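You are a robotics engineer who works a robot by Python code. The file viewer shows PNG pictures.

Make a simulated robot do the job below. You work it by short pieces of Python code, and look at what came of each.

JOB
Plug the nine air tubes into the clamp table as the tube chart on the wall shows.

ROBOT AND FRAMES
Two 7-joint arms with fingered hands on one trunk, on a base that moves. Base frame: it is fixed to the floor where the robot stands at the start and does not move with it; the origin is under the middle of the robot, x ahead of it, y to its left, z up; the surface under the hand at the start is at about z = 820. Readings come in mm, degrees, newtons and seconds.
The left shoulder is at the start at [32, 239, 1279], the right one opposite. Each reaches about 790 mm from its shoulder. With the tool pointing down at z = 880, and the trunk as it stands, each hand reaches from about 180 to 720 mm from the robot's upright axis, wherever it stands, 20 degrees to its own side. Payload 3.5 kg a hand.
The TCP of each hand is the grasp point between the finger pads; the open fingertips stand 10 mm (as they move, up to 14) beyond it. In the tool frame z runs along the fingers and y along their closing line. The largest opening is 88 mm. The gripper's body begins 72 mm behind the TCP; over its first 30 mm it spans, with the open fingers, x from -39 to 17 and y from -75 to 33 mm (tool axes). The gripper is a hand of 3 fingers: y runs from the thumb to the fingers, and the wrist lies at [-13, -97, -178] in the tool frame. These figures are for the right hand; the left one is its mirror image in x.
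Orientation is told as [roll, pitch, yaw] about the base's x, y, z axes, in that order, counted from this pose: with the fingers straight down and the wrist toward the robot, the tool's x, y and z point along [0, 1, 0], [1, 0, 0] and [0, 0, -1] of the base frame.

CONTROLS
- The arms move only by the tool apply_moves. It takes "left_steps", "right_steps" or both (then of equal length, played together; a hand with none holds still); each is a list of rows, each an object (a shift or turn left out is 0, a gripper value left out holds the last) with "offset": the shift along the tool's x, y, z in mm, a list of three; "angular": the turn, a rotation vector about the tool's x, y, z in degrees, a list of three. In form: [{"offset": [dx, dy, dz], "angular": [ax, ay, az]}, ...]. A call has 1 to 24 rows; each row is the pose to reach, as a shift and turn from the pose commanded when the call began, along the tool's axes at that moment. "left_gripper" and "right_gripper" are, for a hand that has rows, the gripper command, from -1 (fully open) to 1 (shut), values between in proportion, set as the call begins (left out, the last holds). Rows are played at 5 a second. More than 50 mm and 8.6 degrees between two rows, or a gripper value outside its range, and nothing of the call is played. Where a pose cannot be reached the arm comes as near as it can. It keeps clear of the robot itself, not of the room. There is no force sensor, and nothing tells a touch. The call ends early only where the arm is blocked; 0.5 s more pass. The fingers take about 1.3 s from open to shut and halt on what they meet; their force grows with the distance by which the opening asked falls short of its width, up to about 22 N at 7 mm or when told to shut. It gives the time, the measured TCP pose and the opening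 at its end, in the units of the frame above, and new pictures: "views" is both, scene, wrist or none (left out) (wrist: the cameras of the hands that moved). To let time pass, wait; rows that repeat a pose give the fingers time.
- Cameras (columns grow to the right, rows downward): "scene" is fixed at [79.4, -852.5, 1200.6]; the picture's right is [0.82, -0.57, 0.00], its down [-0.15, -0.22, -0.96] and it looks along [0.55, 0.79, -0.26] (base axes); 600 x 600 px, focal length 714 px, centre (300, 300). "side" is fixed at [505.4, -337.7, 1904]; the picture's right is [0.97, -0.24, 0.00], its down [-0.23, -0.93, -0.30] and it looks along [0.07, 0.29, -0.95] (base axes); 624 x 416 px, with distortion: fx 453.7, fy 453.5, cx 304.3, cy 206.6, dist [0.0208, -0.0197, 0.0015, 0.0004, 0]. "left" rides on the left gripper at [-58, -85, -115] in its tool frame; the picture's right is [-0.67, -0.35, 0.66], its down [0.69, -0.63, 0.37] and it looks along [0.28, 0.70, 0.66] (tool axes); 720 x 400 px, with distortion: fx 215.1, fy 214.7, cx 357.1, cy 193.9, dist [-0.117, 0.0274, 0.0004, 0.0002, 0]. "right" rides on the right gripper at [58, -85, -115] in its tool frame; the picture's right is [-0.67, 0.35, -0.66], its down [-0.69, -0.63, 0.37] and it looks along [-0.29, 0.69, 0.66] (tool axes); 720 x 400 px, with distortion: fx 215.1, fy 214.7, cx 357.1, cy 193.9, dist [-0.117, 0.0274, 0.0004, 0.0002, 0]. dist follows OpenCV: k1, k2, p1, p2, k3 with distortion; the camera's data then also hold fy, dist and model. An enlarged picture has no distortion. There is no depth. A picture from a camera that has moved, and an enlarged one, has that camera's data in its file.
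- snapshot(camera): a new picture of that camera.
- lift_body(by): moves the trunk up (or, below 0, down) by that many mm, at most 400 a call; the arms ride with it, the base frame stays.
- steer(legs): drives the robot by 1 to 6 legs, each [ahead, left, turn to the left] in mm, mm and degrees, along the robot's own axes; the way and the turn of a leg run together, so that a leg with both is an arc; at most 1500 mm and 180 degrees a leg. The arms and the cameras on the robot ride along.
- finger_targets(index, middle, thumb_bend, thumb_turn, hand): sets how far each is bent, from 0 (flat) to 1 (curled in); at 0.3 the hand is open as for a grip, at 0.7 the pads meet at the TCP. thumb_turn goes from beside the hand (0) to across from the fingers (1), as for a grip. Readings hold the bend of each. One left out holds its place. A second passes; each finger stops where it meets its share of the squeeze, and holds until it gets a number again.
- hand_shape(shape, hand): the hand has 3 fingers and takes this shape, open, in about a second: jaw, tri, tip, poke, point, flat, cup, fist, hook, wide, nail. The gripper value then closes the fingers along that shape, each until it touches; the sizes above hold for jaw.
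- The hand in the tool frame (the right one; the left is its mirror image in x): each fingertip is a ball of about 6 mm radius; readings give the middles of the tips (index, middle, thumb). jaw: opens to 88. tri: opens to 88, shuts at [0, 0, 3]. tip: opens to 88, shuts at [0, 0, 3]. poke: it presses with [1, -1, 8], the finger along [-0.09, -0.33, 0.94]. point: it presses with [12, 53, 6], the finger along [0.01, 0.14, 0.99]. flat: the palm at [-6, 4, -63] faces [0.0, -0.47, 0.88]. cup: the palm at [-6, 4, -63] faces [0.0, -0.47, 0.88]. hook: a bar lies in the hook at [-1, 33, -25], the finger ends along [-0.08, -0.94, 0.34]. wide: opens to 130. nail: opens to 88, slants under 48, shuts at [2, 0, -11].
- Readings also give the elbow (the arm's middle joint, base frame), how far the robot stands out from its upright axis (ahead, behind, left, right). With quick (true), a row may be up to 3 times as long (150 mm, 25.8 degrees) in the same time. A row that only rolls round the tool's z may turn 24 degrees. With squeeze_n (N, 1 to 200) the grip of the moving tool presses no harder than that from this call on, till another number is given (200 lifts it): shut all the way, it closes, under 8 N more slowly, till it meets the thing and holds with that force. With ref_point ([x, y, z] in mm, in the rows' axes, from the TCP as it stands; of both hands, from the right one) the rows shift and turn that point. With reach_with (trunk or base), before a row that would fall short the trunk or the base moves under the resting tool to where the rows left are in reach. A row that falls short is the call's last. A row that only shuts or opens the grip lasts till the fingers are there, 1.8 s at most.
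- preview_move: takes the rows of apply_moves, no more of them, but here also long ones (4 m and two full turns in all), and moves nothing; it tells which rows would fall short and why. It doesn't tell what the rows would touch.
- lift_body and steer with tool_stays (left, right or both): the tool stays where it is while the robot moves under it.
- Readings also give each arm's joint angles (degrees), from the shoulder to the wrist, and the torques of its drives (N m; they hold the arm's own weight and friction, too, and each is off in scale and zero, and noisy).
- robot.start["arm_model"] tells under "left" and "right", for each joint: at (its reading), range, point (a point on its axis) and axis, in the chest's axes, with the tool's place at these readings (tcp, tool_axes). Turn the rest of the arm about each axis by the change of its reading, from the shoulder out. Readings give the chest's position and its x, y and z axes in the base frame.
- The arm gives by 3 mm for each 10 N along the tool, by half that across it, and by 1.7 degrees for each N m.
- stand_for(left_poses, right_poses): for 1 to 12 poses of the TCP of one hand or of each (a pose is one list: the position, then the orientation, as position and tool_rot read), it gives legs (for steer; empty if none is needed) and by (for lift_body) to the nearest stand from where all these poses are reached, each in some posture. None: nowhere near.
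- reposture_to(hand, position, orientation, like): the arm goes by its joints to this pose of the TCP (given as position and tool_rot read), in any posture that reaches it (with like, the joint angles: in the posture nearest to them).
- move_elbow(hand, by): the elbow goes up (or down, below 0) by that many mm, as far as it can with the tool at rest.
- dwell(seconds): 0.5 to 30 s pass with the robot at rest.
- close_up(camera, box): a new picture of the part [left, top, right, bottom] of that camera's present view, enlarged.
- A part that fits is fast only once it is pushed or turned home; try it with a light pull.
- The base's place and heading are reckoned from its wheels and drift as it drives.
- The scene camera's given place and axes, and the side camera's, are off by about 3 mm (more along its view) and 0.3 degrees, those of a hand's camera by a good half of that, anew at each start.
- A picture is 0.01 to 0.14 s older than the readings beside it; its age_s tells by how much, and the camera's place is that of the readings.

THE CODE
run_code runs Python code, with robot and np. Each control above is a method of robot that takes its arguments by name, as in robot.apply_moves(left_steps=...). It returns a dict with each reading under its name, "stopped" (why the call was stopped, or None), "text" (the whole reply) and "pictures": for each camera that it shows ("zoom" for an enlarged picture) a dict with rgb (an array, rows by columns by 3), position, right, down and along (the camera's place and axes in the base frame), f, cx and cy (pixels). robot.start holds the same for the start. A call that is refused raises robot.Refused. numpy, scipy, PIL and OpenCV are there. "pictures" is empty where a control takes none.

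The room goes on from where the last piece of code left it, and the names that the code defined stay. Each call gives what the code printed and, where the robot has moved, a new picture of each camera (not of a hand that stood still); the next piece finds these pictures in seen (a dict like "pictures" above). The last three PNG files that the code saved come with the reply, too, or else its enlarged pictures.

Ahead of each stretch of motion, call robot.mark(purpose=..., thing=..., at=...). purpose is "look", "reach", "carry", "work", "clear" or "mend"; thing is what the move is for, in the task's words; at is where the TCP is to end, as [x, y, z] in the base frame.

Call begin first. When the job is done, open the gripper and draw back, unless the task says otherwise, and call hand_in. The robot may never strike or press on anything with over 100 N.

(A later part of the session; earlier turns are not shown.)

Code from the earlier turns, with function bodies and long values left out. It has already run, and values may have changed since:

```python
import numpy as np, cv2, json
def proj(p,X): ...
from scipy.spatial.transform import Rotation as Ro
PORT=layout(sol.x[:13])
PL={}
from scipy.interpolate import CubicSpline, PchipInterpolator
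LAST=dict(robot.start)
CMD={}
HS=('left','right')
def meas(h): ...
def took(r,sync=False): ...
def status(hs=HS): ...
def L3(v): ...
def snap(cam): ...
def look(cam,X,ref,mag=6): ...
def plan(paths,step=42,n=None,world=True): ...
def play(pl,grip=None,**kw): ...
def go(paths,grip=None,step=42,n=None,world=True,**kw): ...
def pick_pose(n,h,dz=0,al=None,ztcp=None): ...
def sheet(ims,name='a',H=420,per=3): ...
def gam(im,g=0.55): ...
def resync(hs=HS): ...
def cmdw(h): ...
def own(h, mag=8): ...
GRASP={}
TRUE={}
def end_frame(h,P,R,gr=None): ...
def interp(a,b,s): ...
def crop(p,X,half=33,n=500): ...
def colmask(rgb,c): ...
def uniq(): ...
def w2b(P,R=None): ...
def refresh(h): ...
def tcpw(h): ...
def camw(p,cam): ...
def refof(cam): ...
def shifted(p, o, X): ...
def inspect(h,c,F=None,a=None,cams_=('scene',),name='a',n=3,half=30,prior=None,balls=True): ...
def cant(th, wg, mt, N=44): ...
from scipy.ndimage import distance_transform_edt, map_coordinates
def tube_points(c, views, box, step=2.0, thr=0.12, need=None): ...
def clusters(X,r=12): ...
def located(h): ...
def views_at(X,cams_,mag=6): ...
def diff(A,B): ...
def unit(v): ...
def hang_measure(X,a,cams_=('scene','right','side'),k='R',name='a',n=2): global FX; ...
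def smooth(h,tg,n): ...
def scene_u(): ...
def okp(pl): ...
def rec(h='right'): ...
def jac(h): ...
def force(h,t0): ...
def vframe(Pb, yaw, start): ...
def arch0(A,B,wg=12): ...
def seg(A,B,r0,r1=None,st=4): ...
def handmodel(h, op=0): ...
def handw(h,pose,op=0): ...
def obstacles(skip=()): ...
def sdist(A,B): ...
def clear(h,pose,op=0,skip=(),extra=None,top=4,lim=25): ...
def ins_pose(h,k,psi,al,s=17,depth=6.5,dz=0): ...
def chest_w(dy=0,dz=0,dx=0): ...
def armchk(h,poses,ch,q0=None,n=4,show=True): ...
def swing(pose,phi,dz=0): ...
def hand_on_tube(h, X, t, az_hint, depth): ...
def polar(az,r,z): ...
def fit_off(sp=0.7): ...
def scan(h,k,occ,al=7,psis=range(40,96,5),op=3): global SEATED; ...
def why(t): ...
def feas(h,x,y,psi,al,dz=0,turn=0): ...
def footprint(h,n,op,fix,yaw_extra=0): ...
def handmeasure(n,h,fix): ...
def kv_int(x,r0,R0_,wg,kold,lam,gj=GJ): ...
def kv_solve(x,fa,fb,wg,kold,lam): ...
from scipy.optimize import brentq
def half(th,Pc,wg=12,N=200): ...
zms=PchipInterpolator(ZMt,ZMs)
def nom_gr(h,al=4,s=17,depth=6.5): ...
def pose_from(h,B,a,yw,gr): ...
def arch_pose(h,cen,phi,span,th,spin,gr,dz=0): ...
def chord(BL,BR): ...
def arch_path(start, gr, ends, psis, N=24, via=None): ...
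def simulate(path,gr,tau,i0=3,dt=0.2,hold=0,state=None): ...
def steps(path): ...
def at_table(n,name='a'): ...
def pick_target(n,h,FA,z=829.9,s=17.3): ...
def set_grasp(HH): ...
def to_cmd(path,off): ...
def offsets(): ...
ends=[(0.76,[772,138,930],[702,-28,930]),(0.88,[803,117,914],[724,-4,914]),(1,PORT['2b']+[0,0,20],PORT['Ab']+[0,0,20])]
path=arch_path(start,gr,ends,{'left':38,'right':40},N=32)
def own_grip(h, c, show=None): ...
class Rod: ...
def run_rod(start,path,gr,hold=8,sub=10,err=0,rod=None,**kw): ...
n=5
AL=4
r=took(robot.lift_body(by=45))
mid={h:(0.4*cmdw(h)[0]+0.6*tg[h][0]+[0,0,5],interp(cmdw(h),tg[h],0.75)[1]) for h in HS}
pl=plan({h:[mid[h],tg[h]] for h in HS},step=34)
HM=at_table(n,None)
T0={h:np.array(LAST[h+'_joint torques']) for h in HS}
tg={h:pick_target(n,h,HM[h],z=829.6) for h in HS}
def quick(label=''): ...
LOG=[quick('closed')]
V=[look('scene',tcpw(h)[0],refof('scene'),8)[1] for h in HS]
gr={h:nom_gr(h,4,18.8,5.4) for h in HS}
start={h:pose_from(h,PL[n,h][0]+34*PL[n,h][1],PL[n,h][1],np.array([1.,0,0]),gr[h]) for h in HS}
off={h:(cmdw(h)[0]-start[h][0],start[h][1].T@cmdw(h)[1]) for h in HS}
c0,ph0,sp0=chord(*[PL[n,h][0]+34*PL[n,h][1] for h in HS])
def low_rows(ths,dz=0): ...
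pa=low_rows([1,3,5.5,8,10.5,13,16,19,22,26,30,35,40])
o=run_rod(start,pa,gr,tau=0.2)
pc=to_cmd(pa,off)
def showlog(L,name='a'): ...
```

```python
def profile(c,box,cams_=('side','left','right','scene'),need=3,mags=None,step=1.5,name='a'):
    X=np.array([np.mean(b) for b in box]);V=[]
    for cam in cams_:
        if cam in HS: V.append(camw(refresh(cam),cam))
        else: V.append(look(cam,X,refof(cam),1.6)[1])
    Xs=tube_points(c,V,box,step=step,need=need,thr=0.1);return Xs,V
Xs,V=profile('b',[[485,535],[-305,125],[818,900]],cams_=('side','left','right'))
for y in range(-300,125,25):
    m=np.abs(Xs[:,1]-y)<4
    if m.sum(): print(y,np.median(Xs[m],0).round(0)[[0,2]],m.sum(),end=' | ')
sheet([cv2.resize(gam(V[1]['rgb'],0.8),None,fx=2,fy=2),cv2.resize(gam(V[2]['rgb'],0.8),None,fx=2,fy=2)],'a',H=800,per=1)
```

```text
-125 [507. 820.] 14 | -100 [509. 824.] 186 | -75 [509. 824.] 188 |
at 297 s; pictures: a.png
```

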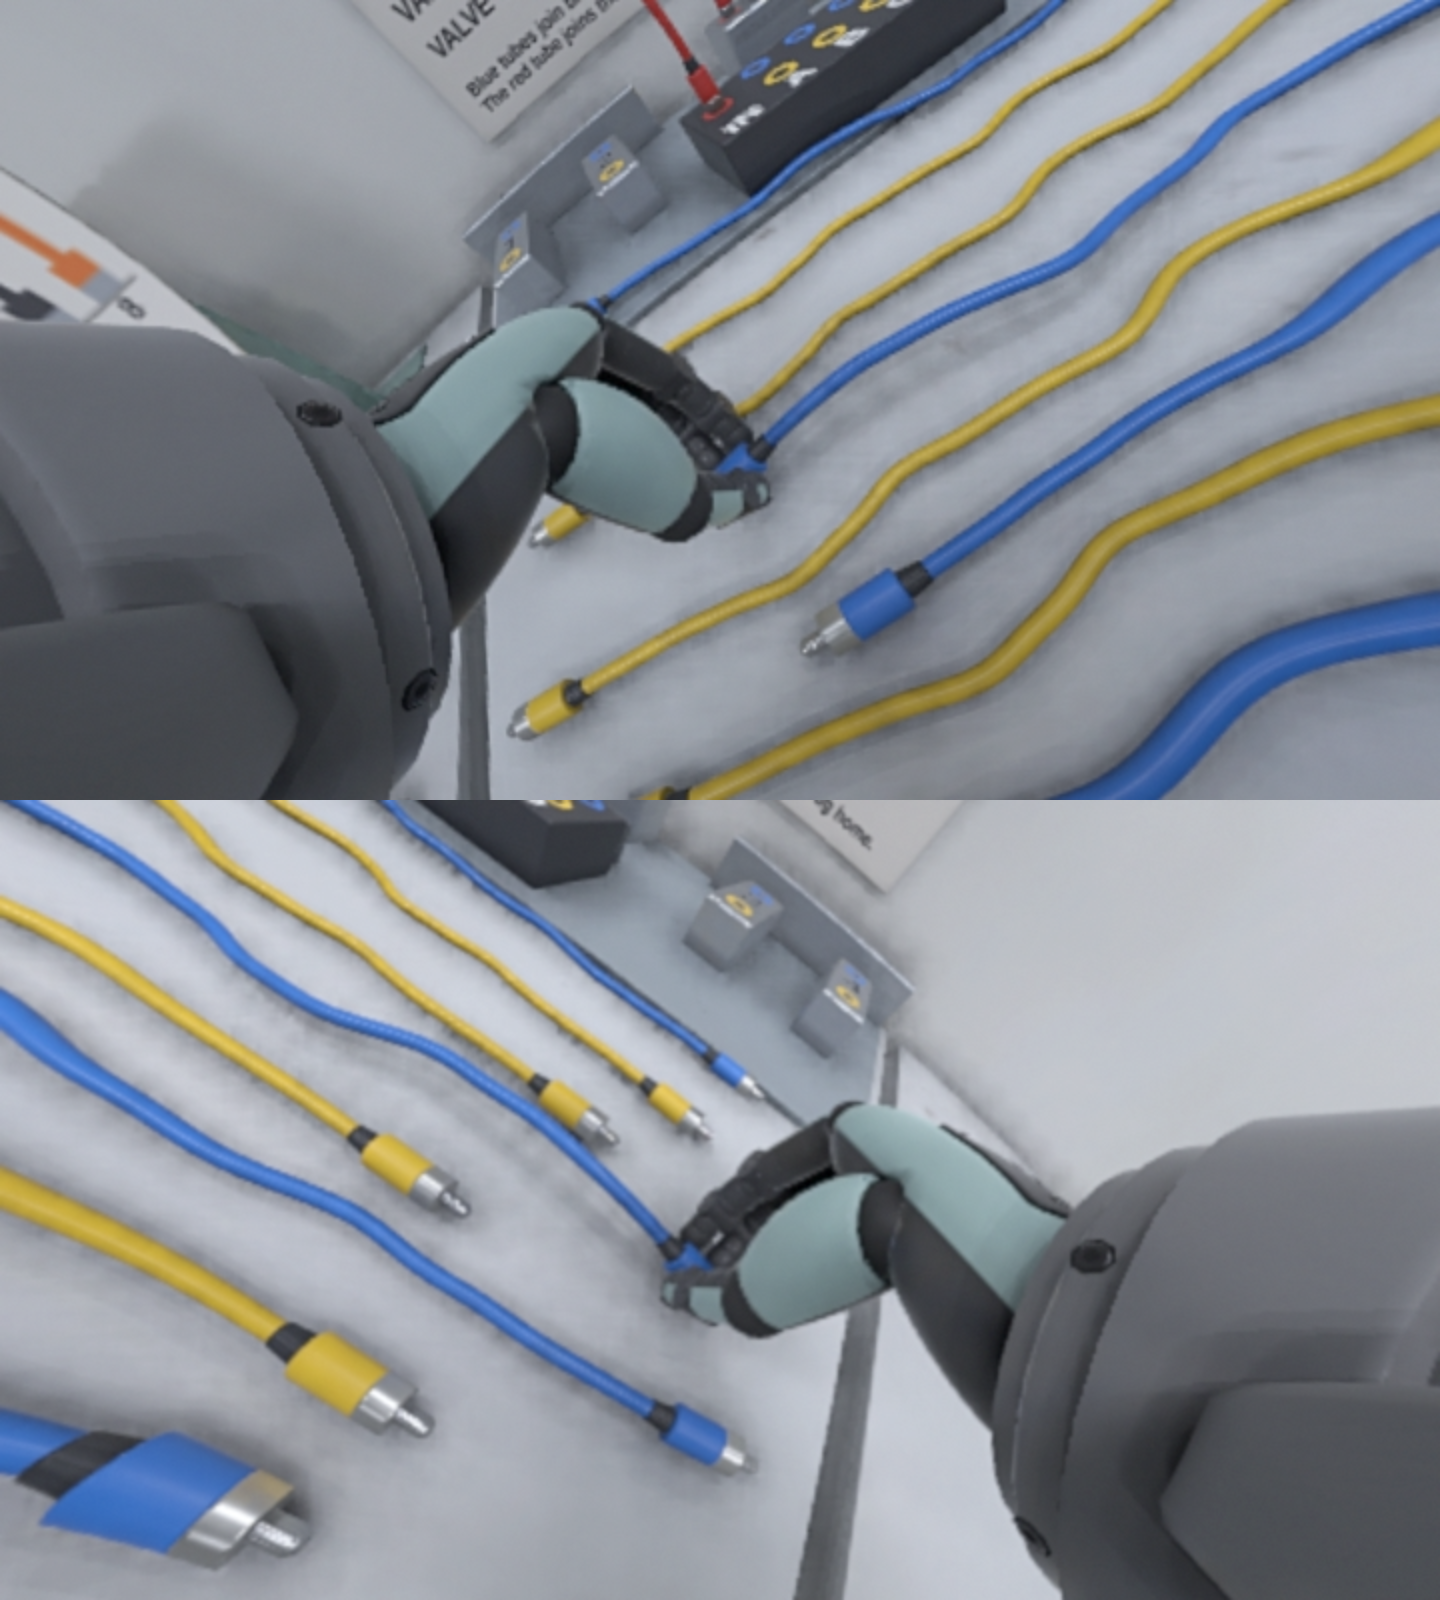

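```python
def centre_line(Vs,c,ys,xr,zr):
    out=[]
    Ms=[cv2.GaussianBlur(colmask(p['rgb'],c),(0,0),0.8) for p in Vs];Ds=[distance_transform_edt(m>0.1) for m in Ms]
    for y in ys:
        G=np.array([[x,y,z] for x in np.arange(*xr,0.5) for z in np.arange(*zr,0.5)]);sc=np.ones(len(G))*1e9
        for p,D in zip(Vs,Ds):
            uv=proj(p,G);v=map_coordinates(D,[uv[:,1],uv[:,0]],order=1)/(p['f']/np.linalg.norm(G-p['position'],axis=1));sc=np.minimum(sc,v)
        if sc.max()>1.2: m=sc>0.6*sc.max();out.append(np.r_[G[m].mean(0),sc.max()])
    return np.array(out)
side=look('side',np.array([505,-90,830.]),refof('side'),1.7)[1]
CL=np.vstack([centre_line([side,camw(refresh('right'),'right')],'b',range(-295,-85,15),(490,525),(818,880)),centre_line([side,camw(refresh('left'),'left')],'b',range(-85,120,15),(490,525),(818,880))])
print(CL.round(1))
for wg in (12,24,48,96):
    for tau in (0.2,1.0):
        p7={h:pa[h][:7] for h in HS};o=run_rod(start,p7,gr,tau=tau,wg=wg,hold=3);print(wg,tau,o[-1]['P'][::2,2].round(0)-822,o[-1]['mL'].round(1),round(o[-1]['f']))
```

```text
[[ 504.8 -295.   840.8    3.5]
 [ 506.  -280.   843.3    3.5]
 [ 506.4 -265.   845.9    3.9]
 [ 508.1 -250.   845.3    3.9]
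 [ 509.  -235.   843.9    4.1]
 [ 509.6 -220.   842.1    4.2]
 [ 510.3 -205.   839.6    4.3]
 [ 507.5 -190.   837.     4.4]
 [ 503.  -175.   834.2    4.4]
 [ 500.5 -160.   831.3    4.4]
 [ 500.7 -145.   828.8    4.7]
 [ 502.2 -130.   827.2    4.3]
 [ 505.9 -115.   825.5    4.3]
 [ 509.  -100.   824.3    4.4]
 [ 509.9  -85.   823.5    4.3]
 [ 507.9  -70.   824.8    4.5]
 [ 504.   -55.   826.8    4.5]
 [ 502.6  -40.   827.5    4.5]
 [ 500.5  -25.   830.1    4.6]
 [ 497.2  -10.   832.7    4.5]
 [ 493.7    5.   837.     4.4]
 [ 493.9   20.   840.1    4.4]
 [ 497.4   35.   841.9    4.2]
 [ 499.7   50.   844.2    4. ]
 [ 502.    65.   844.9    3.8]
 [ 504.6   80.   844.4    3.6]
 [ 505.    95.   843.6    3.6]
 [ 505.5  110.   841.     3.8]]
12 0.2 [15. 25. 34. 41. 47. 50. 51. 50. 46. 41. 33. 24. 15.] [ 0.   0.1 -0.1] 27
12 1.0 [15. 24. 33. 41. 47. 50. 51. 50. 47. 41. 33. 24. 15.] [ 0.   0.1 -0. ] 27
24 0.2 [15. 22. 23. 17.  9.  2.  0.  2.  9. 17. 22. 22. 15.] [-0.1  1.6 -0.3] 74
24 1.0 [15. 22. 24. 20. 13.  7.  4.  7. 13. 20. 24. 22. 14.] [-0.   2.2 -0.3] 72
48 0.2 [15. 21. 20. 14.  6.  1.  0.  1.  5. 14. 20. 21. 14.] [-0.3  2.1 -0.5] 84
48 1.0 [15. 21. 21. 15.  7.  1.  0.  1.  6. 14. 20. 21. 14.] [-0.2  1.6 -0.4] 101
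96 0.2 [15. 19. 15.  7.  2.  0.  0.  0.  2.  7. 15. 19. 14.] [-0.   3.4  0.1] 101
96 1.0 [15. 20. 17. 10.  3.  0.  0.  0.  3. 10. 17. 20. 14.] [-0.2  2.6 -0.6] 125
at 297 s; pictures: 2557_zoom.png
```

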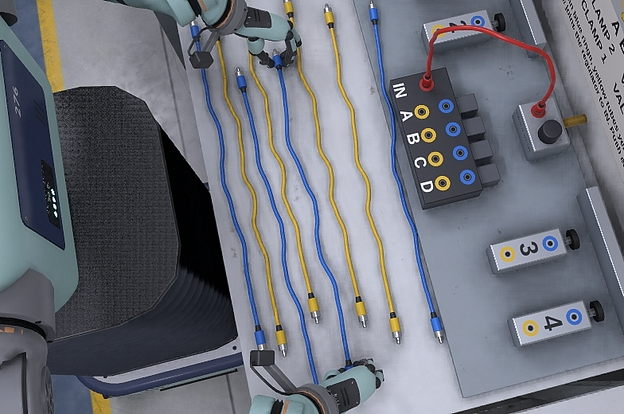

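```python
def zm_table(wg):
    Z=[]
    for th in (20,25,30,35,45,60,75,90,100):
        Ps=np.linspace(5,80,76);v=[half(th,p,wg)[0] for p in Ps];i=next((i for i in range(75) if v[i]>0>=v[i+1]),None)
        if i is None: continue
        p=brentq(lambda p:half(th,p,wg)[0],Ps[i],Ps[i+1]);Z.append((th,half(th,p,wg)[1],p,half(th,p,wg)[2]))
    return np.array(Z)
for wg in (12,24,32): print(wg,zm_table(wg).round(3)[:,[0,1,2]].tolist())
# natural waviness of this tube, from the first side picture
for wg in (14,17,20,24,28,34):
  for seed,wav in ((0,5),(1,5),(2,6)):
    o=run_rod(start,p7,gr,tau=0.3,wg=wg,hold=3,seed=seed,wav=wav);P=o[-1]['P'];r=np.interp(CL[:,1],P[::-1,1],P[::-1,2])-CL[:,2]
    print(wg,seed,'rms %.1f mean %.1f'%(np.sqrt((r**2).mean()),r.mean()),'M',o[-1]['mL'].round(1),end=' | ')
  print()
```

```text
12 [[20.0, 0.968, 23.169], [25.0, 0.951, 20.493], [30.0, 0.931, 18.698], [35.0, 0.907, 17.424], [45.0, 0.849, 15.786], [60.0, 0.741, 14.573], [75.0, 0.611, 14.225], [90.0, 0.463, 14.525], [100.0, 0.359, 15.087]]
24 [[20.0, 0.966, 35.439], [25.0, 0.949, 30.399], [30.0, 0.929, 26.896], [35.0, 0.905, 24.327], [45.0, 0.848, 20.83], [60.0, 0.741, 17.78], [75.0, 0.614, 16.125], [90.0, 0.47, 15.356], [100.0, 0.368, 15.259]]
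32 [[20.0, 0.964, 42.911], [25.0, 0.947, 36.646], [30.0, 0.927, 32.159], [35.0, 0.903, 28.808], [45.0, 0.847, 24.149], [60.0, 0.741, 19.919], [75.0, 0.616, 17.413], [90.0, 0.475, 15.943], [100.0, 0.375, 15.416]]
14 0 rms 27.7 mean 22.6 M [ 0.   0.1 -0.2] | 14 1 rms 25.5 mean 20.7 M [ 0.   0.3 -0.5] | 14 2 rms 28.2 mean 22.8 M [ 0.   0.2 -0.1] | 
17 0 rms 1.1 mean -0.6 M [-0.1  1.8 -0.4] | 17 1 rms 0.9 mean -0.3 M [-0.   2.  -0.9] | 17 2 rms 2.7 mean 1.9 M [-0.   1.7 -0.6] | 
20 0 rms 1.2 mean -0.8 M [-0.1  1.8 -0.4] | 20 1 rms 1.2 mean -1.1 M [-0.   2.2 -0.8] | 20 2 rms 1.2 mean -1.0 M [-0.   2.  -0.3] | 
24 0 rms 1.3 mean -1.1 M [-0.1  1.9 -0.3] | 24 1 rms 1.4 mean -1.3 M [-0.1  2.3 -0.9] | 24 2 rms 1.4 mean -1.2 M [-0.   2.1 -0.3] | 
28 0 rms 1.6 mean -1.4 M [-0.1  2.  -0.3] | 28 1 rms 1.7 mean -1.6 M [-0.1  2.4 -0.9] | 28 2 rms 1.6 mean -1.5 M [-0.   2.2 -0.3] | 
34 0 rms 2.0 mean -1.8 M [-0.1  2.  -0.2] | 34 1 rms 2.0 mean -2.0 M [-0.1  2.5 -0.9] | 34 2 rms 1.9 mean -1.9 M [-0.   2.3 -0.3] |
at 297 s; pictures: none, as the robot has not moved
```

```python
import copy
st9={h:(path[h][0][0]-[0,0,5],path[h][0][1]) for h in HS}
try:
    g9={h:nom_gr(h,4,17.3,4.5) for h in HS};s9={h:pose_from(h,B,np.array([0,-1. if h=='left' else 1.,0]),np.array([1.,0,0]),g9[h]) for h,B in (('left',np.array([617.,92.,825.9])),('right',np.array([603.,-343.6,825.9])))}
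    pf=arch_path(s9,g9,ends,{'left':38,'right':40},N=32);pf={h:pf[h][:11] for h in HS}
    for tau in (0.2,1.0):
        o=run_rod(s9,pf,g9,tau=tau,wg=20,hold=8,seed=1,wav=5);print('failed lift, tau',tau,[(i,o[i]['mL'][1:].round(1).tolist(),o[i]['mR'][1:].round(1).tolist(),int(o[i]['mid'][2])) for i in (3,5,7,9,10,12,14,18)])
except Exception as ex: print(ex)
def rows_ts(ts,z=None):
    out={h:[] for h in HS}
    for i,(t,dl) in enumerate(ts):
        zz=max(826+0.35*t+1.5,824.8+43*np.sin(np.radians(t))) if z is None else z[i]
        for h in HS: out[h].append(arch_pose(h,np.array([c0[0],c0[1],zz]),ph0,sp0-dl,t,0,gr[h]))
    return out
print([round(sp0*(1-float(zms(t))),1) for t in (8,13,16,19,22,26,30,35,40)])
pre=[(t,sp0*(1-float(zms(t)))) for t in [1,3,5.5,8,10.5,13,16]]+[(16,sp0*(1-float(zms(16))))]*2
cands={'nominal':[(t,sp0*(1-float(zms(t)))) for t in (19,22,26,30,35,40,45)],
 'hold span':[(18,9),(20,9),(22,9.5),(24,11),(26,15),(30,26),(35,40),(40,53)],
 'ease out':[(17,8),(18.5,7),(20,7),(22,9),(24,13),(26,18),(30,28),(35,40),(40,53)],
 'between':[(18,9.5),(20,10.5),(22,12),(24,15),(26,19),(30,28),(35,40),(40,53)]}
for nm,ts in cands.items():
    for wg in (18,24,30):
        res=[]
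        for tau,seed in ((0.2,0),(1.0,1)):
            o=run_rod(start,rows_ts(pre+ts),gr,tau=tau,wg=wg,hold=4,seed=seed,wav=5)[len(pre):]
            res.append('peak %.1f f %.0f mid %s'%(max(max(np.linalg.norm(x['mL']),np.linalg.norm(x['mR'])) for x in o),max(x['f'] for x in o),[int(x['mid'][2]) for x in o[:9]]))
        print(nm,wg,res)
```

```text
failed lift, tau 0.2 [(3, [2.3, 0.1], [-2.3, -0.2], -10), (5, [2.8, -0.2], [-2.8, 0.4], -15), (7, [2.3, -1.5], [-2.2, 1.8], 0), (9, [0.8, -1.1], [-0.8, 1.2], 57), (10, [0.5, -0.7], [-0.5, 0.6], 80), (12, [0.3, -0.3], [-0.3, 0.2], 88), (14, [0.2, -0.2], [-0.2, 0.0], 89), (18, [0.1, -0.1], [-0.1, -0.1], 90)]
failed lift, tau 1.0 [(3, [1.6, 0.1], [-1.6, -0.1], 3), (5, [-1.9, -0.9], [1.9, 1.4], 23), (7, [0.1, -0.2], [-0.1, 0.1], 51), (9, [0.2, 0.2], [-0.3, -0.1], 75), (10, [0.1, 0.3], [-0.2, -0.2], 87), (12, [0.1, -0.1], [-0.2, 0.0], 88), (14, [0.1, -0.1], [-0.2, -0.0], 89), (18, [0.1, -0.1], [-0.1, -0.0], 89)]
[np.float64(2.2), np.float64(6.0), np.float64(9.0), np.float64(12.5), np.float64(16.6), np.float64(23.0), np.float64(30.2), np.float64(40.6), np.float64(52.6)]
nominal 18 ['peak 3.3 f 85 mid [-17, -18, -12, 10, 46, 75, 95, 99, 101]', 'peak 0.3 f 47 mid [39, 47, 57, 67, 78, 89, 99, 101, 101]']
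nominal 24 ['peak 3.9 f 84 mid [-16, -19, -21, -12, 12, 48, 80, 92, 97]', 'peak 2.8 f 122 mid [12, 21, 33, 46, 61, 75, 88, 91, 93]']
nominal 30 ['peak 4.9 f 105 mid [-18, -20, -22, -24, -18, 5, 43, 68, 83]', 'peak 6.7 f 128 mid [-16, -19, -21, -23, -22, -17, -6, 0, 8]']
hold span 18 ['peak 2.2 f 57 mid [-12, -6, 4, 21, 38, 59, 77, 90, 92]', 'peak 2.6 f 59 mid [33, 34, 34, 37, 44, 60, 77, 90, 91]']
hold span 24 ['peak 2.8 f 70 mid [-15, -13, -9, -5, 0, 18, 49, 76, 85]', 'peak 3.5 f 83 mid [9, 13, 17, 22, 31, 49, 68, 82, 85]']
hold span 30 ['peak 5.1 f 118 mid [-15, -16, -15, -14, -19, -26, -27, -17, 6]', 'peak 6.9 f 176 mid [-13, -11, -8, -6, -7, -11, -11, -3, 2]']
ease out 18 ['peak 2.1 f 48 mid [-12, -5, 4, 19, 36, 48, 64, 78, 90]', 'peak 3.1 f 53 mid [31, 29, 29, 32, 39, 49, 63, 77, 90]']
ease out 24 ['peak 2.7 f 80 mid [-14, -10, -6, -3, -1, 7, 30, 58, 80]', 'peak 2.9 f 99 mid [7, 10, 12, 17, 26, 37, 54, 69, 83]']
ease out 30 ['peak 5.0 f 105 mid [-15, -13, -11, -12, -18, -22, -25, -26, -13]', 'peak 6.5 f 154 mid [-13, -10, -7, -5, -6, -11, -15, -12, -4]']
between 18 ['peak 2.2 f 63 mid [-13, -10, -4, 9, 30, 54, 74, 89, 91]', 'peak 1.6 f 42 mid [34, 36, 39, 44, 51, 64, 77, 90, 91]']
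between 24 ['peak 3.8 f 65 mid [-15, -16, -17, -18, -18, -11, 13, 49, 70]', 'peak 2.3 f 67 mid [9, 14, 19, 26, 35, 50, 66, 80, 83]']
between 30 ['peak 4.9 f 73 mid [-16, -17, -19, -19, -21, -24, -22, -1, 24]', 'peak 7.0 f 127 mid [-14, -13, -13, -15, -18, -22, -23, -19, -14]']
at 297 s; pictures: none, as the robot has not moved
```

```python
def rows_t2(ts):
    out={h:[] for h in HS}
    for tl,tr,dl in ts:
        for h,t in (('left',tl),('right',tr)):
            zz=max(826+0.35*t+1.5,824.8+43*np.sin(np.radians(t)));out[h].append(arch_pose(h,np.array([c0[0],c0[1],zz]),ph0,sp0-dl,t,0,gr[h]))
    return out
pre2=[(t,t,d) for t,d in pre];base={}
for wg in (18,24,30):
    for tau,seed in ((0.15,0),(0.5,1)):
        rod=Rod(*[end_frame(h,*start[h],gr[h]) for h in HS],tau=0.15,wg=wg,seed=seed,wav=5);run_rod(start,rows_t2(pre2),gr,hold=2,rod=rod);rod.tau=tau;base[wg,tau]=rod
cur={h:rows_t2(pre2)[h][-1] for h in HS}
def tryit(nm,ts):
    s=nm+': '
    for k,rod in base.items():
        o=run_rod(cur,rows_t2(ts),gr,hold=3,rod=copy.deepcopy(rod));M=np.array([[x['mL'],x['mR']*[1,-1,-1]] for x in o])
        s+='[%d My %.1f..%.1f Mz %.1f top %d] '%(k[0],M[:,:,1].min(),M[:,:,1].max(),np.abs(M[:,:,2]).max(),o[-1]['mid'][2])
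    print(s)
tail=[(22,22,22),(26,26,27),(30,30,33),(35,35,41)]
tryit('shorten',[(16,16,d) for d in (10,11.5,13,15,17,19)]+[(19,19,20)]+tail)
tryit('unrotate',[(14,14,9.5),(12,12,10),(10,10,11),(10,10,13),(11,11,15),(13,13,17),(16,16,19),(19,19,20)]+tail)
tryit('unrotate more',[(13,13,9),(10,10,9),(7,7,9.5),(6,6,11),(7,7,13),(10,10,15),(14,14,17),(18,18,19)]+tail)
tryit('ease',[(16,16,7),(16.5,16.5,5),(17.5,17.5,3.5),(19,19,3.5),(21,21,5),(23,23,8),(24,24,13),(25,25,19)]+tail[1:])
tryit('one side',[(13,16,9),(10,17,9.5),(7,18,10),(5,19,11),(5,20,13),(7,21,15),(11,22,17),(16,22,19)]+tail)
```

```text
shorten: [18 My 0.0..2.1 Mz 2.5 top 81] [18 My 0.1..1.6 Mz 2.7 top 74] [24 My 0.1..2.5 Mz 2.6 top 80] [24 My 0.3..2.7 Mz 3.1 top 60] [30 My 0.2..3.3 Mz 3.0 top 75] [30 My 0.8..3.3 Mz 3.4 top 45] 
unrotate: [18 My 0.0..2.0 Mz 2.9 top 81] [18 My 0.1..2.1 Mz 2.6 top 73] [24 My 0.1..2.7 Mz 3.6 top 80] [24 My 0.2..2.8 Mz 2.9 top 63] [30 My 0.2..3.3 Mz 4.4 top 75] [30 My 0.7..3.4 Mz 3.3 top 48] 
unrotate more: [18 My 0.0..2.1 Mz 3.5 top 81] [18 My -0.1..2.1 Mz 3.3 top 74] [24 My 0.1..2.7 Mz 4.1 top 80] [24 My -0.4..2.8 Mz 3.3 top 66] [30 My 0.2..3.3 Mz 4.9 top 75] [30 My -0.0..3.4 Mz 3.5 top 51] 
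ease: [18 My -0.6..2.1 Mz 0.6 top 81] [18 My -1.7..2.4 Mz 0.5 top 81] [24 My -0.6..2.6 Mz 0.2 top 81] [24 My -1.6..2.7 Mz 1.4 top 79] [30 My 0.5..3.4 Mz 3.5 top 55] [30 My 0.2..3.2 Mz 3.8 top 58] 
one side: [18 My -0.1..2.6 Mz 2.2 top 81] [18 My -0.2..2.6 Mz 2.5 top 73] [24 My 0.1..2.8 Mz 2.5 top 80] [24 My 0.2..3.3 Mz 3.0 top 62] [30 My 0.2..3.6 Mz 3.2 top 75] [30 My 0.2..4.2 Mz 3.4 top 46]
at 297 s; pictures: none, as the robot has not moved
```

```python
ts=[(16,16,7),(16.5,16.5,5),(17.5,17.5,3.5),(19,19,3),(21,21,4.5),(23,23,8),(24,24,13),(25,25,19),(27,27,25),(31,31,33),(36,36,43)]
pc=to_cmd(rows_t2(ts),off)
play({h:pc[h][:5] for h in HS},squeeze_n=8);LOG.append(quick('th21'))
showlog(LOG[-2:])
side=look('side',np.array([505,-90,830.]),refof('side'),1.7)[1]
CL2=np.vstack([centre_line([side,camw(refresh('right'),'right')],'b',range(-280,-85,30),(485,530),(818,900)),centre_line([side,camw(refresh('left'),'left')],'b',range(-85,120,30),(485,530),(818,900))]);print(CL2[:,:3].round(0).tolist())
```

```text
('th16', 297.2, [9.2, 8.2], [[[-4.8, 10.8, 2.0], [9.3, 11.7, 2.6], [-0.2, -9.5, 2.0]], [[4.8, 10.9, 3.2], [-9.5, 9.8, 4.3], [0.3, -9.0, 3.1]]], [[0.66, 0.66, 0.66, 1.0], [0.66, 0.66, 0.67, 1.0]])
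('th21', 298.7, [7.8, 8.2], [[[-3.7, 9.7, 4.0], [9.4, 10.0, 3.0], [-1.2, -9.4, 2.2]], [[4.8, 10.9, 3.2], [-9.5, 9.9, 3.1], [0.3, -9.0, 3.1]]], [[0.65, 0.67, 0.67, 1.0], [0.66, 0.66, 0.67, 1.0]])
[[506.0, -280.0, 849.0], [509.0, -250.0, 851.0], [511.0, -220.0, 851.0], [512.0, -190.0, 849.0], [509.0, -160.0, 848.0], [513.0, -130.0, 845.0], [522.0, -100.0, 842.0], [524.0, -85.0, 842.0], [520.0, -55.0, 843.0], [518.0, -25.0, 843.0], [512.0, 5.0, 846.0], [512.0, 35.0, 846.0], [511.0, 65.0, 848.0], [510.0, 95.0, 846.0]]
at 299 s; pictures: scene, right, left, side, a.png
```

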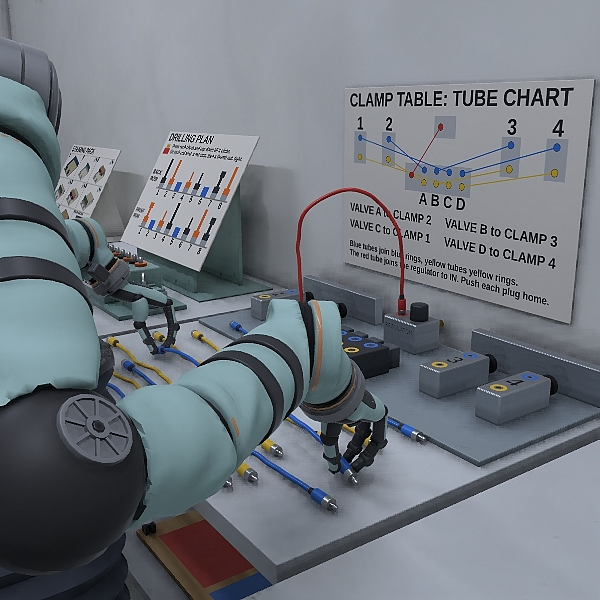

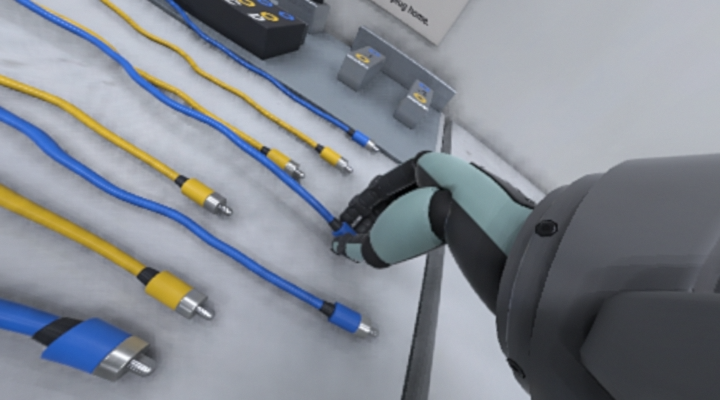

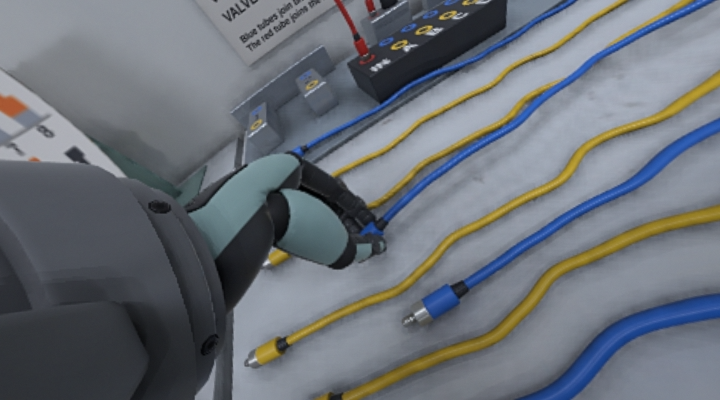

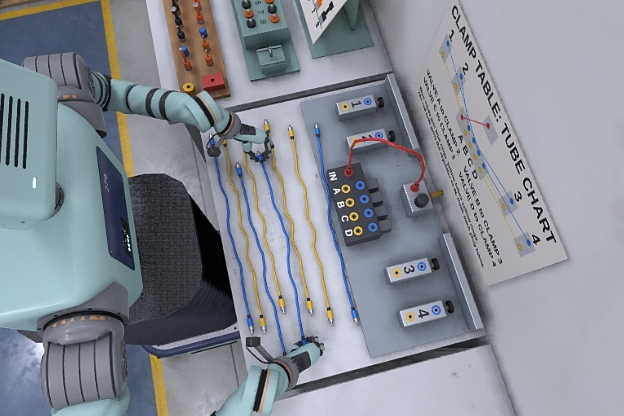

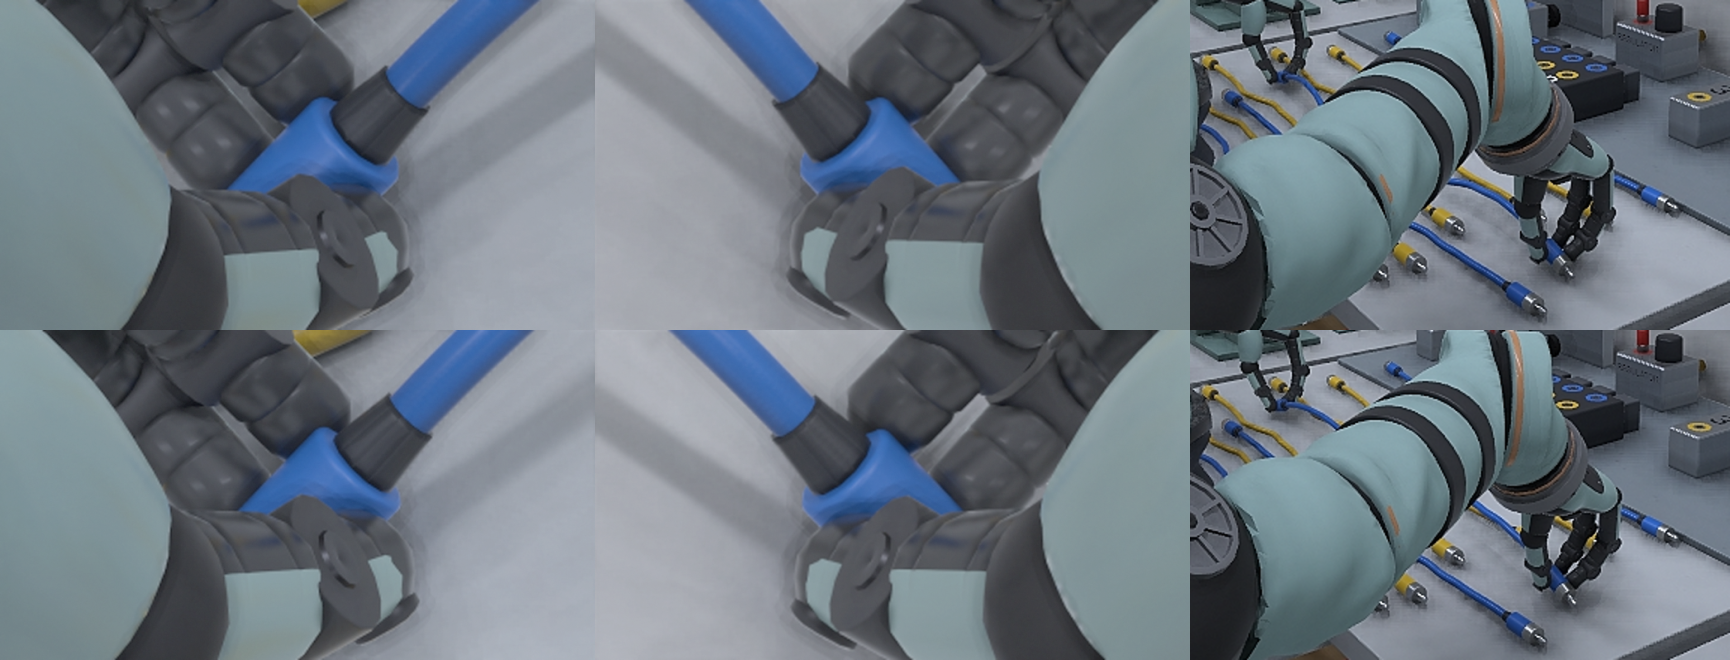

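```python
done=pre2+ts[:5]+[ts[4]]*2;base={}
for wg in (22,26,30,35,40):
    for seed in (0,1,2):
        rod=Rod(*[end_frame(h,*start[h],gr[h]) for h in HS],tau=0.2,wg=wg,seed=seed,wav=5);o=run_rod(start,rows_t2(done),gr,hold=1,rod=rod);P=o[-1]['P']
        r=np.interp(CL2[:,1],P[::-1,1],P[::-1,2])-CL2[:,2];print(wg,seed,'rms %.1f mean %.1f'%(np.sqrt((r**2).mean()),r.mean()),o[-1]['mid'].round(0),(o[-1]['mL']/wg).round(3),end=' | ')
        if seed<2 and wg in (26,30,35): base[wg,seed]=rod
    print()
cur={h:rows_t2(done)[h][-1] for h in HS}
def tryit(nm,ts):
    s=nm+': '
    for k,rod in base.items():
        o=run_rod(cur,rows_t2(ts),gr,hold=3,rod=copy.deepcopy(rod));M=np.array([[x['mL'],x['mR']*[1,-1,-1]] for x in o])/k[0]*100
        s+='[%d My %.0f..%.0f Mz %.0f top %d,%d] '%(k[0],M[:,:,1].min(),M[:,:,1].max(),np.abs(M[:,:,2]).max(),o[-1]['mid'][0],o[-1]['mid'][2])
    print(s)
S=lambda L:[(t,t,d) for t,d in L]
tryit('go on',S([(23,8),(24,13),(25,19),(27,25),(31,33),(36,43),(41,55),(46,68)]))
tryit('turn 28',S([(23,4.5),(25.5,5),(28,6),(30,9),(31,14),(32,21),(33,29),(36,40),(41,53),(46,68)]))
tryit('turn 34',S([(24,4.5),(27,5),(30,6),(33,8),(35,12),(36,18),(37,26),(38,36),(41,50),(46,68)]))
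tryit('turn 40',S([(24,4.5),(27,5),(30,6),(33,7),(36,9),(39,12),(41,18),(42,27),(43,38),(44,52),(46,68)]))
```

```text
22 0 rms 11.1 mean 9.8 [ 7. -0. 18.] [ 0.   0.1 -0. ] | 22 1 rms 11.1 mean 9.8 [ 4. -0. 18.] [-0.   0.1  0. ] | 22 2 rms 11.2 mean 9.9 [ 1. -0. 18.] [-0.   0.1  0. ] | 
26 0 rms 8.2 mean 7.2 [ 7. -0. 13.] [ 0.    0.09 -0.  ] | 26 1 rms 8.2 mean 7.3 [ 5. -0. 13.] [ 0.    0.09 -0.  ] | 26 2 rms 8.3 mean 7.4 [ 1. -0. 14.] [-0.    0.09  0.  ] | 
30 0 rms 3.1 mean 2.3 [ 7. -0.  5.] [ 0.    0.09 -0.  ] | 30 1 rms 3.1 mean 2.4 [ 5. -0.  5.] [ 0.    0.09 -0.  ] | 30 2 rms 3.3 mean 2.6 [ 1. -0.  5.] [0.   0.09 0.  ] | 
35 0 rms 4.2 mean -2.8 [ 7. -0. -4.] [ 0.   0.1 -0. ] | 35 1 rms 4.2 mean -2.8 [ 4.  0. -4.] [-0.   0.1 -0. ] | 35 2 rms 4.1 mean -2.7 [ 1. -0. -4.] [-0.   0.1  0. ] | 
40 0 rms 7.3 mean -5.8 [ 7. -0. -9.] [ 0.   0.1 -0. ] | 40 1 rms 7.3 mean -5.8 [ 4.  0. -9.] [-0.   0.1  0. ] | 40 2 rms 7.2 mean -5.7 [ 1. -0. -9.] [-0.   0.1  0. ] | 
go on: [26 My -1..4 Mz 0 top 7,103] [26 My -1..4 Mz 1 top 5,103] [30 My -4..4 Mz 2 top 8,103] [30 My -1..4 Mz 5 top 10,102] [35 My -1..11 Mz 12 top 60,84] [35 My 1..11 Mz 11 top 48,90] 
turn 28: [26 My -0..14 Mz 0 top 7,103] [26 My -0..14 Mz 0 top 4,103] [30 My -0..12 Mz 0 top 7,103] [30 My -0..12 Mz 0 top 5,103] [35 My -0..10 Mz 0 top 7,103] [35 My -0..10 Mz 1 top 6,103] 
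turn 34: [26 My -0..16 Mz 0 top 7,103] [26 My -1..16 Mz 0 top 4,103] [30 My -0..14 Mz 0 top 7,103] [30 My -0..14 Mz 0 top 5,103] [35 My -0..12 Mz 0 top 7,103] [35 My -0..12 Mz 0 top 5,103] 
turn 40: [26 My -2..18 Mz 0 top 6,103] [26 My -2..18 Mz 0 top 4,103] [30 My -2..16 Mz 0 top 7,103] [30 My -2..16 Mz 0 top 4,103] [35 My -1..14 Mz 0 top 7,103] [35 My -1..14 Mz 0 top 5,103]
at 299 s; pictures: none, as the robot has not moved
```

```python
WG=32
ts=S([(23,4.5),(25.5,5),(28,6),(30,8.5),(31.5,13),(32.5,20),(34,29),(36.5,40),(41,53),(46,68)])
pc=to_cmd(rows_t2(ts),off)
play({h:pc[h][:6] for h in HS});LOG.append(quick('th32'))
side=look('side',np.array([505,-90,850.]),refof('side'),1.7)[1]
CL3=centre_line([side,camw(refresh('left'),'left')],'b',range(-100,100,40),(470,560),(818,930));print(CL3[:,:3].round(0).tolist())
if len(CL3) and CL3[:,2].max()>880 and min(LAST['left_opening'],LAST['right_opening'])>5.5:
    play({h:pc[h][6:] for h in HS});LOG.append(quick('th46'))
showlog(LOG[-3:])
```

```text
[[517.0, -100.0, 904.0], [516.0, -60.0, 904.0], [511.0, -20.0, 901.0], [505.0, 20.0, 889.0], [507.0, 60.0, 878.0]]
('th21', 298.7, [7.8, 8.2], [[[-3.7, 9.7, 4.0], [9.4, 10.0, 3.0], [-1.2, -9.4, 2.2]], [[4.8, 10.9, 3.2], [-9.5, 9.9, 3.1], [0.3, -9.0, 3.1]]], [[0.65, 0.67, 0.67, 1.0], [0.66, 0.66, 0.67, 1.0]])
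('th32', 300.3, [8.9, 8.2], [[[-3.9, 9.9, 2.5], [9.4, 10.0, 3.0], [-0.4, -10.1, 2.1]], [[4.8, 10.9, 3.2], [-9.5, 9.9, 3.1], [0.3, -9.0, 3.1]]], [[0.66, 0.66, 0.66, 1.0], [0.67, 0.66, 0.67, 1.0]])
('th46', 301.5, [9.0, 8.2], [[[-3.9, 9.9, 2.5], [9.4, 10.0, 3.0], [-0.4, -10.1, 2.1]], [[4.8, 10.9, 3.2], [-9.5, 9.9, 3.1], [0.3, -9.0, 3.1]]], [[0.66, 0.66, 0.66, 1.0], [0.67, 0.66, 0.67, 1.0]])
at 302 s; pictures: scene, right, left, side, a.png
```

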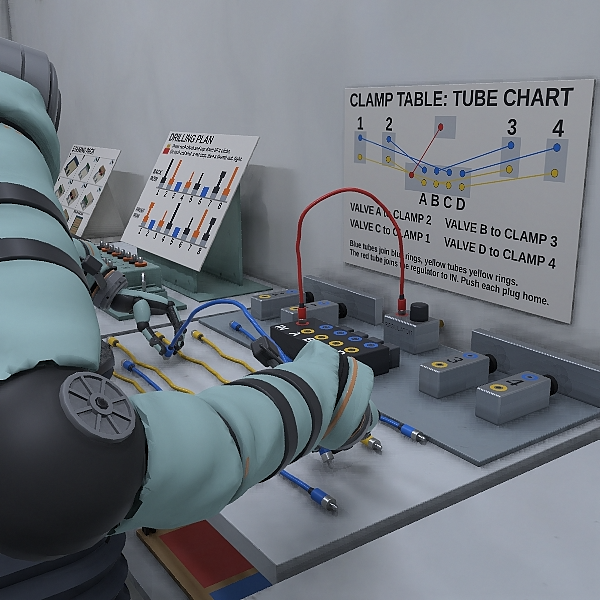

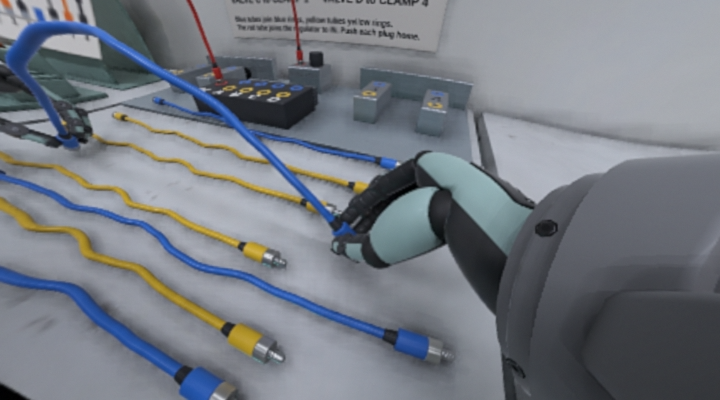

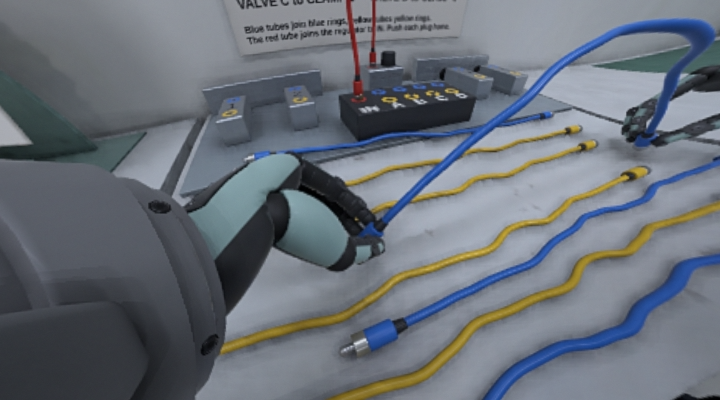

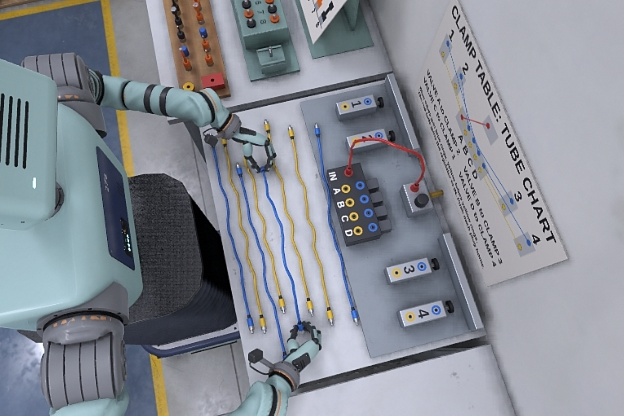

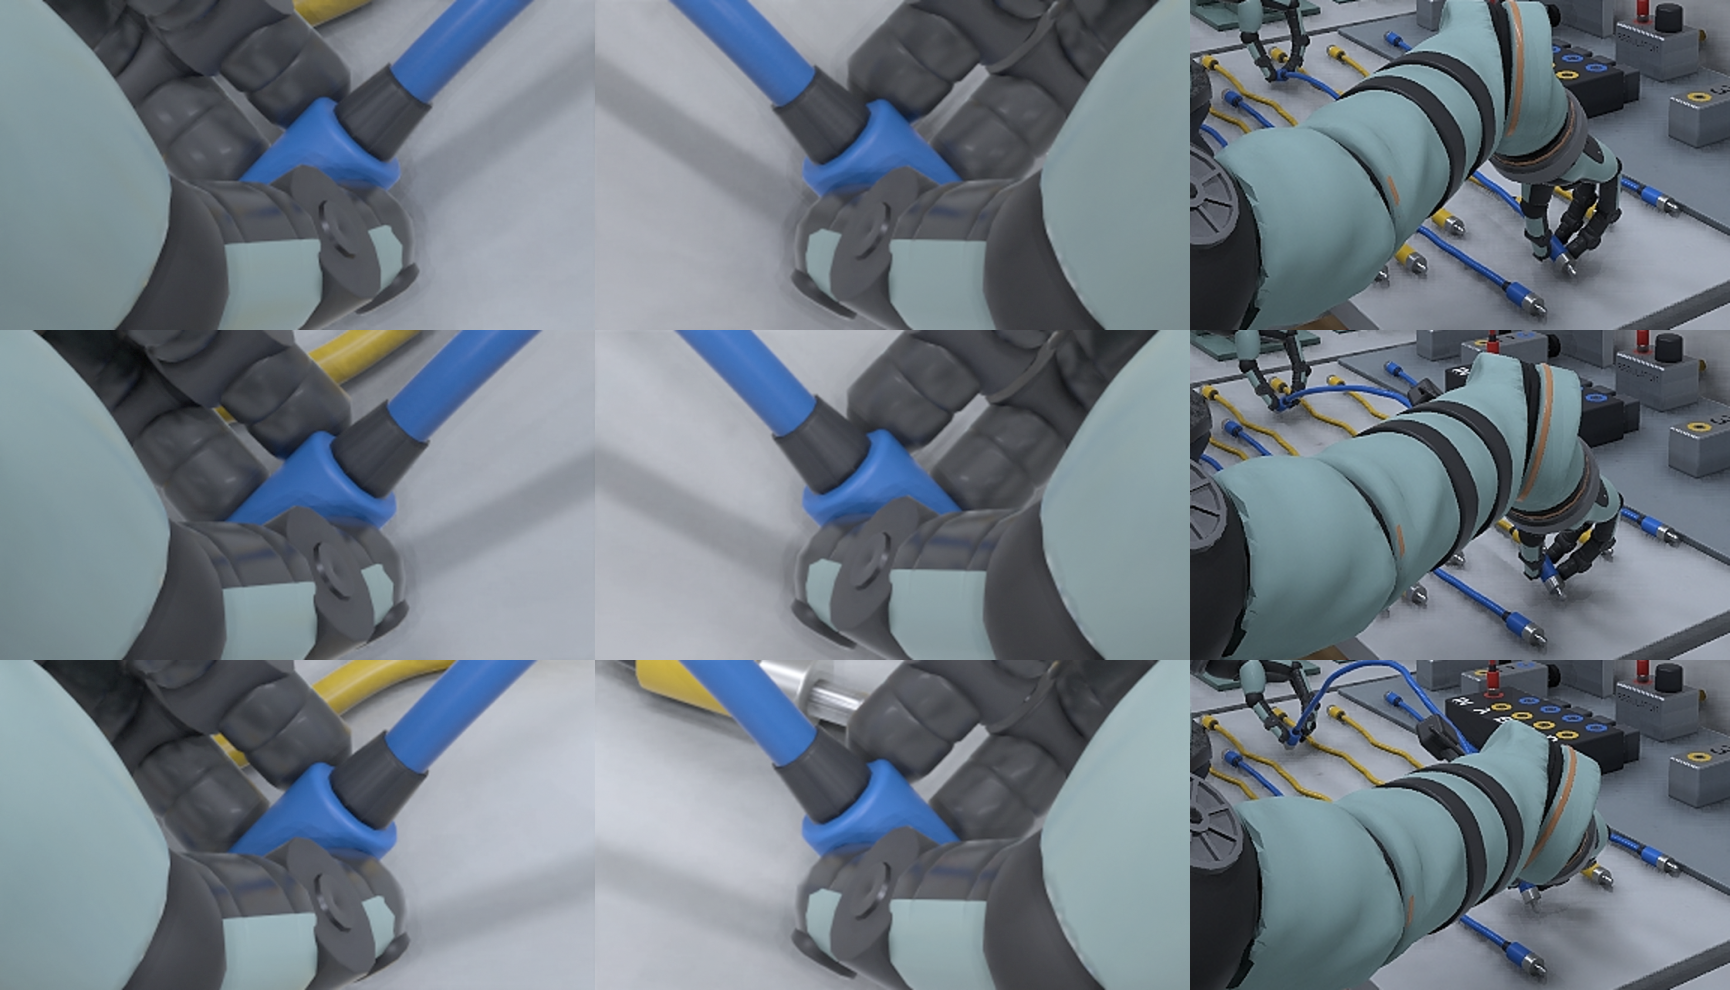

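```python
Zt=zm_table(32);zms=PchipInterpolator(np.r_[0,10,Zt[:,0]],np.r_[1,0.99,Zt[:,1]])
ALS={'left':4,'right':4}
for h in HS: inspect(h,'b',cams_=('right' if h=='left' else 'left','side'),n=2,name='a' if h=='left' else 'b')
def wp_path(W,gr,N):
    # W rows: u, centre xyz, phi, span, th, spinL, spinR, dz
    W=np.array(W,float);f=PchipInterpolator(W[:,0],W[:,1:],axis=0);w=np.ones(N);w[0]=0.5;w[-1]=0.45;w[-2]=0.8;out={h:[] for h in HS}
    for u in np.cumsum(w)/w.sum():
        v=f(min(u,1))
        for h,sp_ in (('left',v[6]),('right',v[7])): out[h].append(arch_pose(h,v[:3],v[3],v[4],v[5],sp_,gr[h],v[8]))
    return out
def wp_up(u,FL,FR,psiL,psiR):
    c,ph,sp=chord(np.array(FL,float)+[0,0,34],np.array(FR,float)+[0,0,34]);return [u,*c,ph,sp,90,psiL-ph,psiR+ph,FL[2]-FR[2]]
def state_now():
    B={h:TRUE[h][0]+TRUE[h][1]@(GRASP[h][0]+34*GRASP[h][1]) for h in HS};c,ph,sp=chord(B['left'],B['right'])
    th=[np.degrees(np.arcsin((TRUE[h][1]@GRASP[h][1])[2])) for h in HS];return c,ph,sp,th,B['left'][2]-B['right'][2]
print(state_now())
```

```text
pnp left 13 d [ 0.38  0.92  0.22  0.13  0.03 -0.07] rms 0.35
  left score 56/82 {'left': 26, 'right': 36, 'side': 20} off [-0.    0.2   0.   -0.13  0.07  0.12] sd [0.08 0.15 0.1  0.05 0.07]
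    F [505.05 117.79 830.76] a [-0.   -0.69  0.72] | s at TCP 18.6 yz [-0.25  4.63] alpha 3.9 side -0.0
  pnp right 12 d [ 0.21 -0.   -0.09 -0.    0.02 -0.03] rms 0.38
  right score 62/86 {'right': 25, 'left': 36, 'side': 25} off [ 0.09 -0.   -0.02 -0.03 -0.13 -0.04] sd [0.08 0.13 0.1  0.05 0.07]
    F [ 504.84 -297.35  830.92] a [0.02 0.68 0.73] | s at TCP 19.1 yz [1.08 5.46] alpha 4.7 side 0.9
(array([505.31, -89.93, 855.47]), np.float64(0.09884504860730035), np.float64(368.27845540532), [np.float64(46.06694194939205), np.float64(46.75897196975819)], np.float64(-0.44070832730938037))
at 302 s; pictures: a.png, b.png
```

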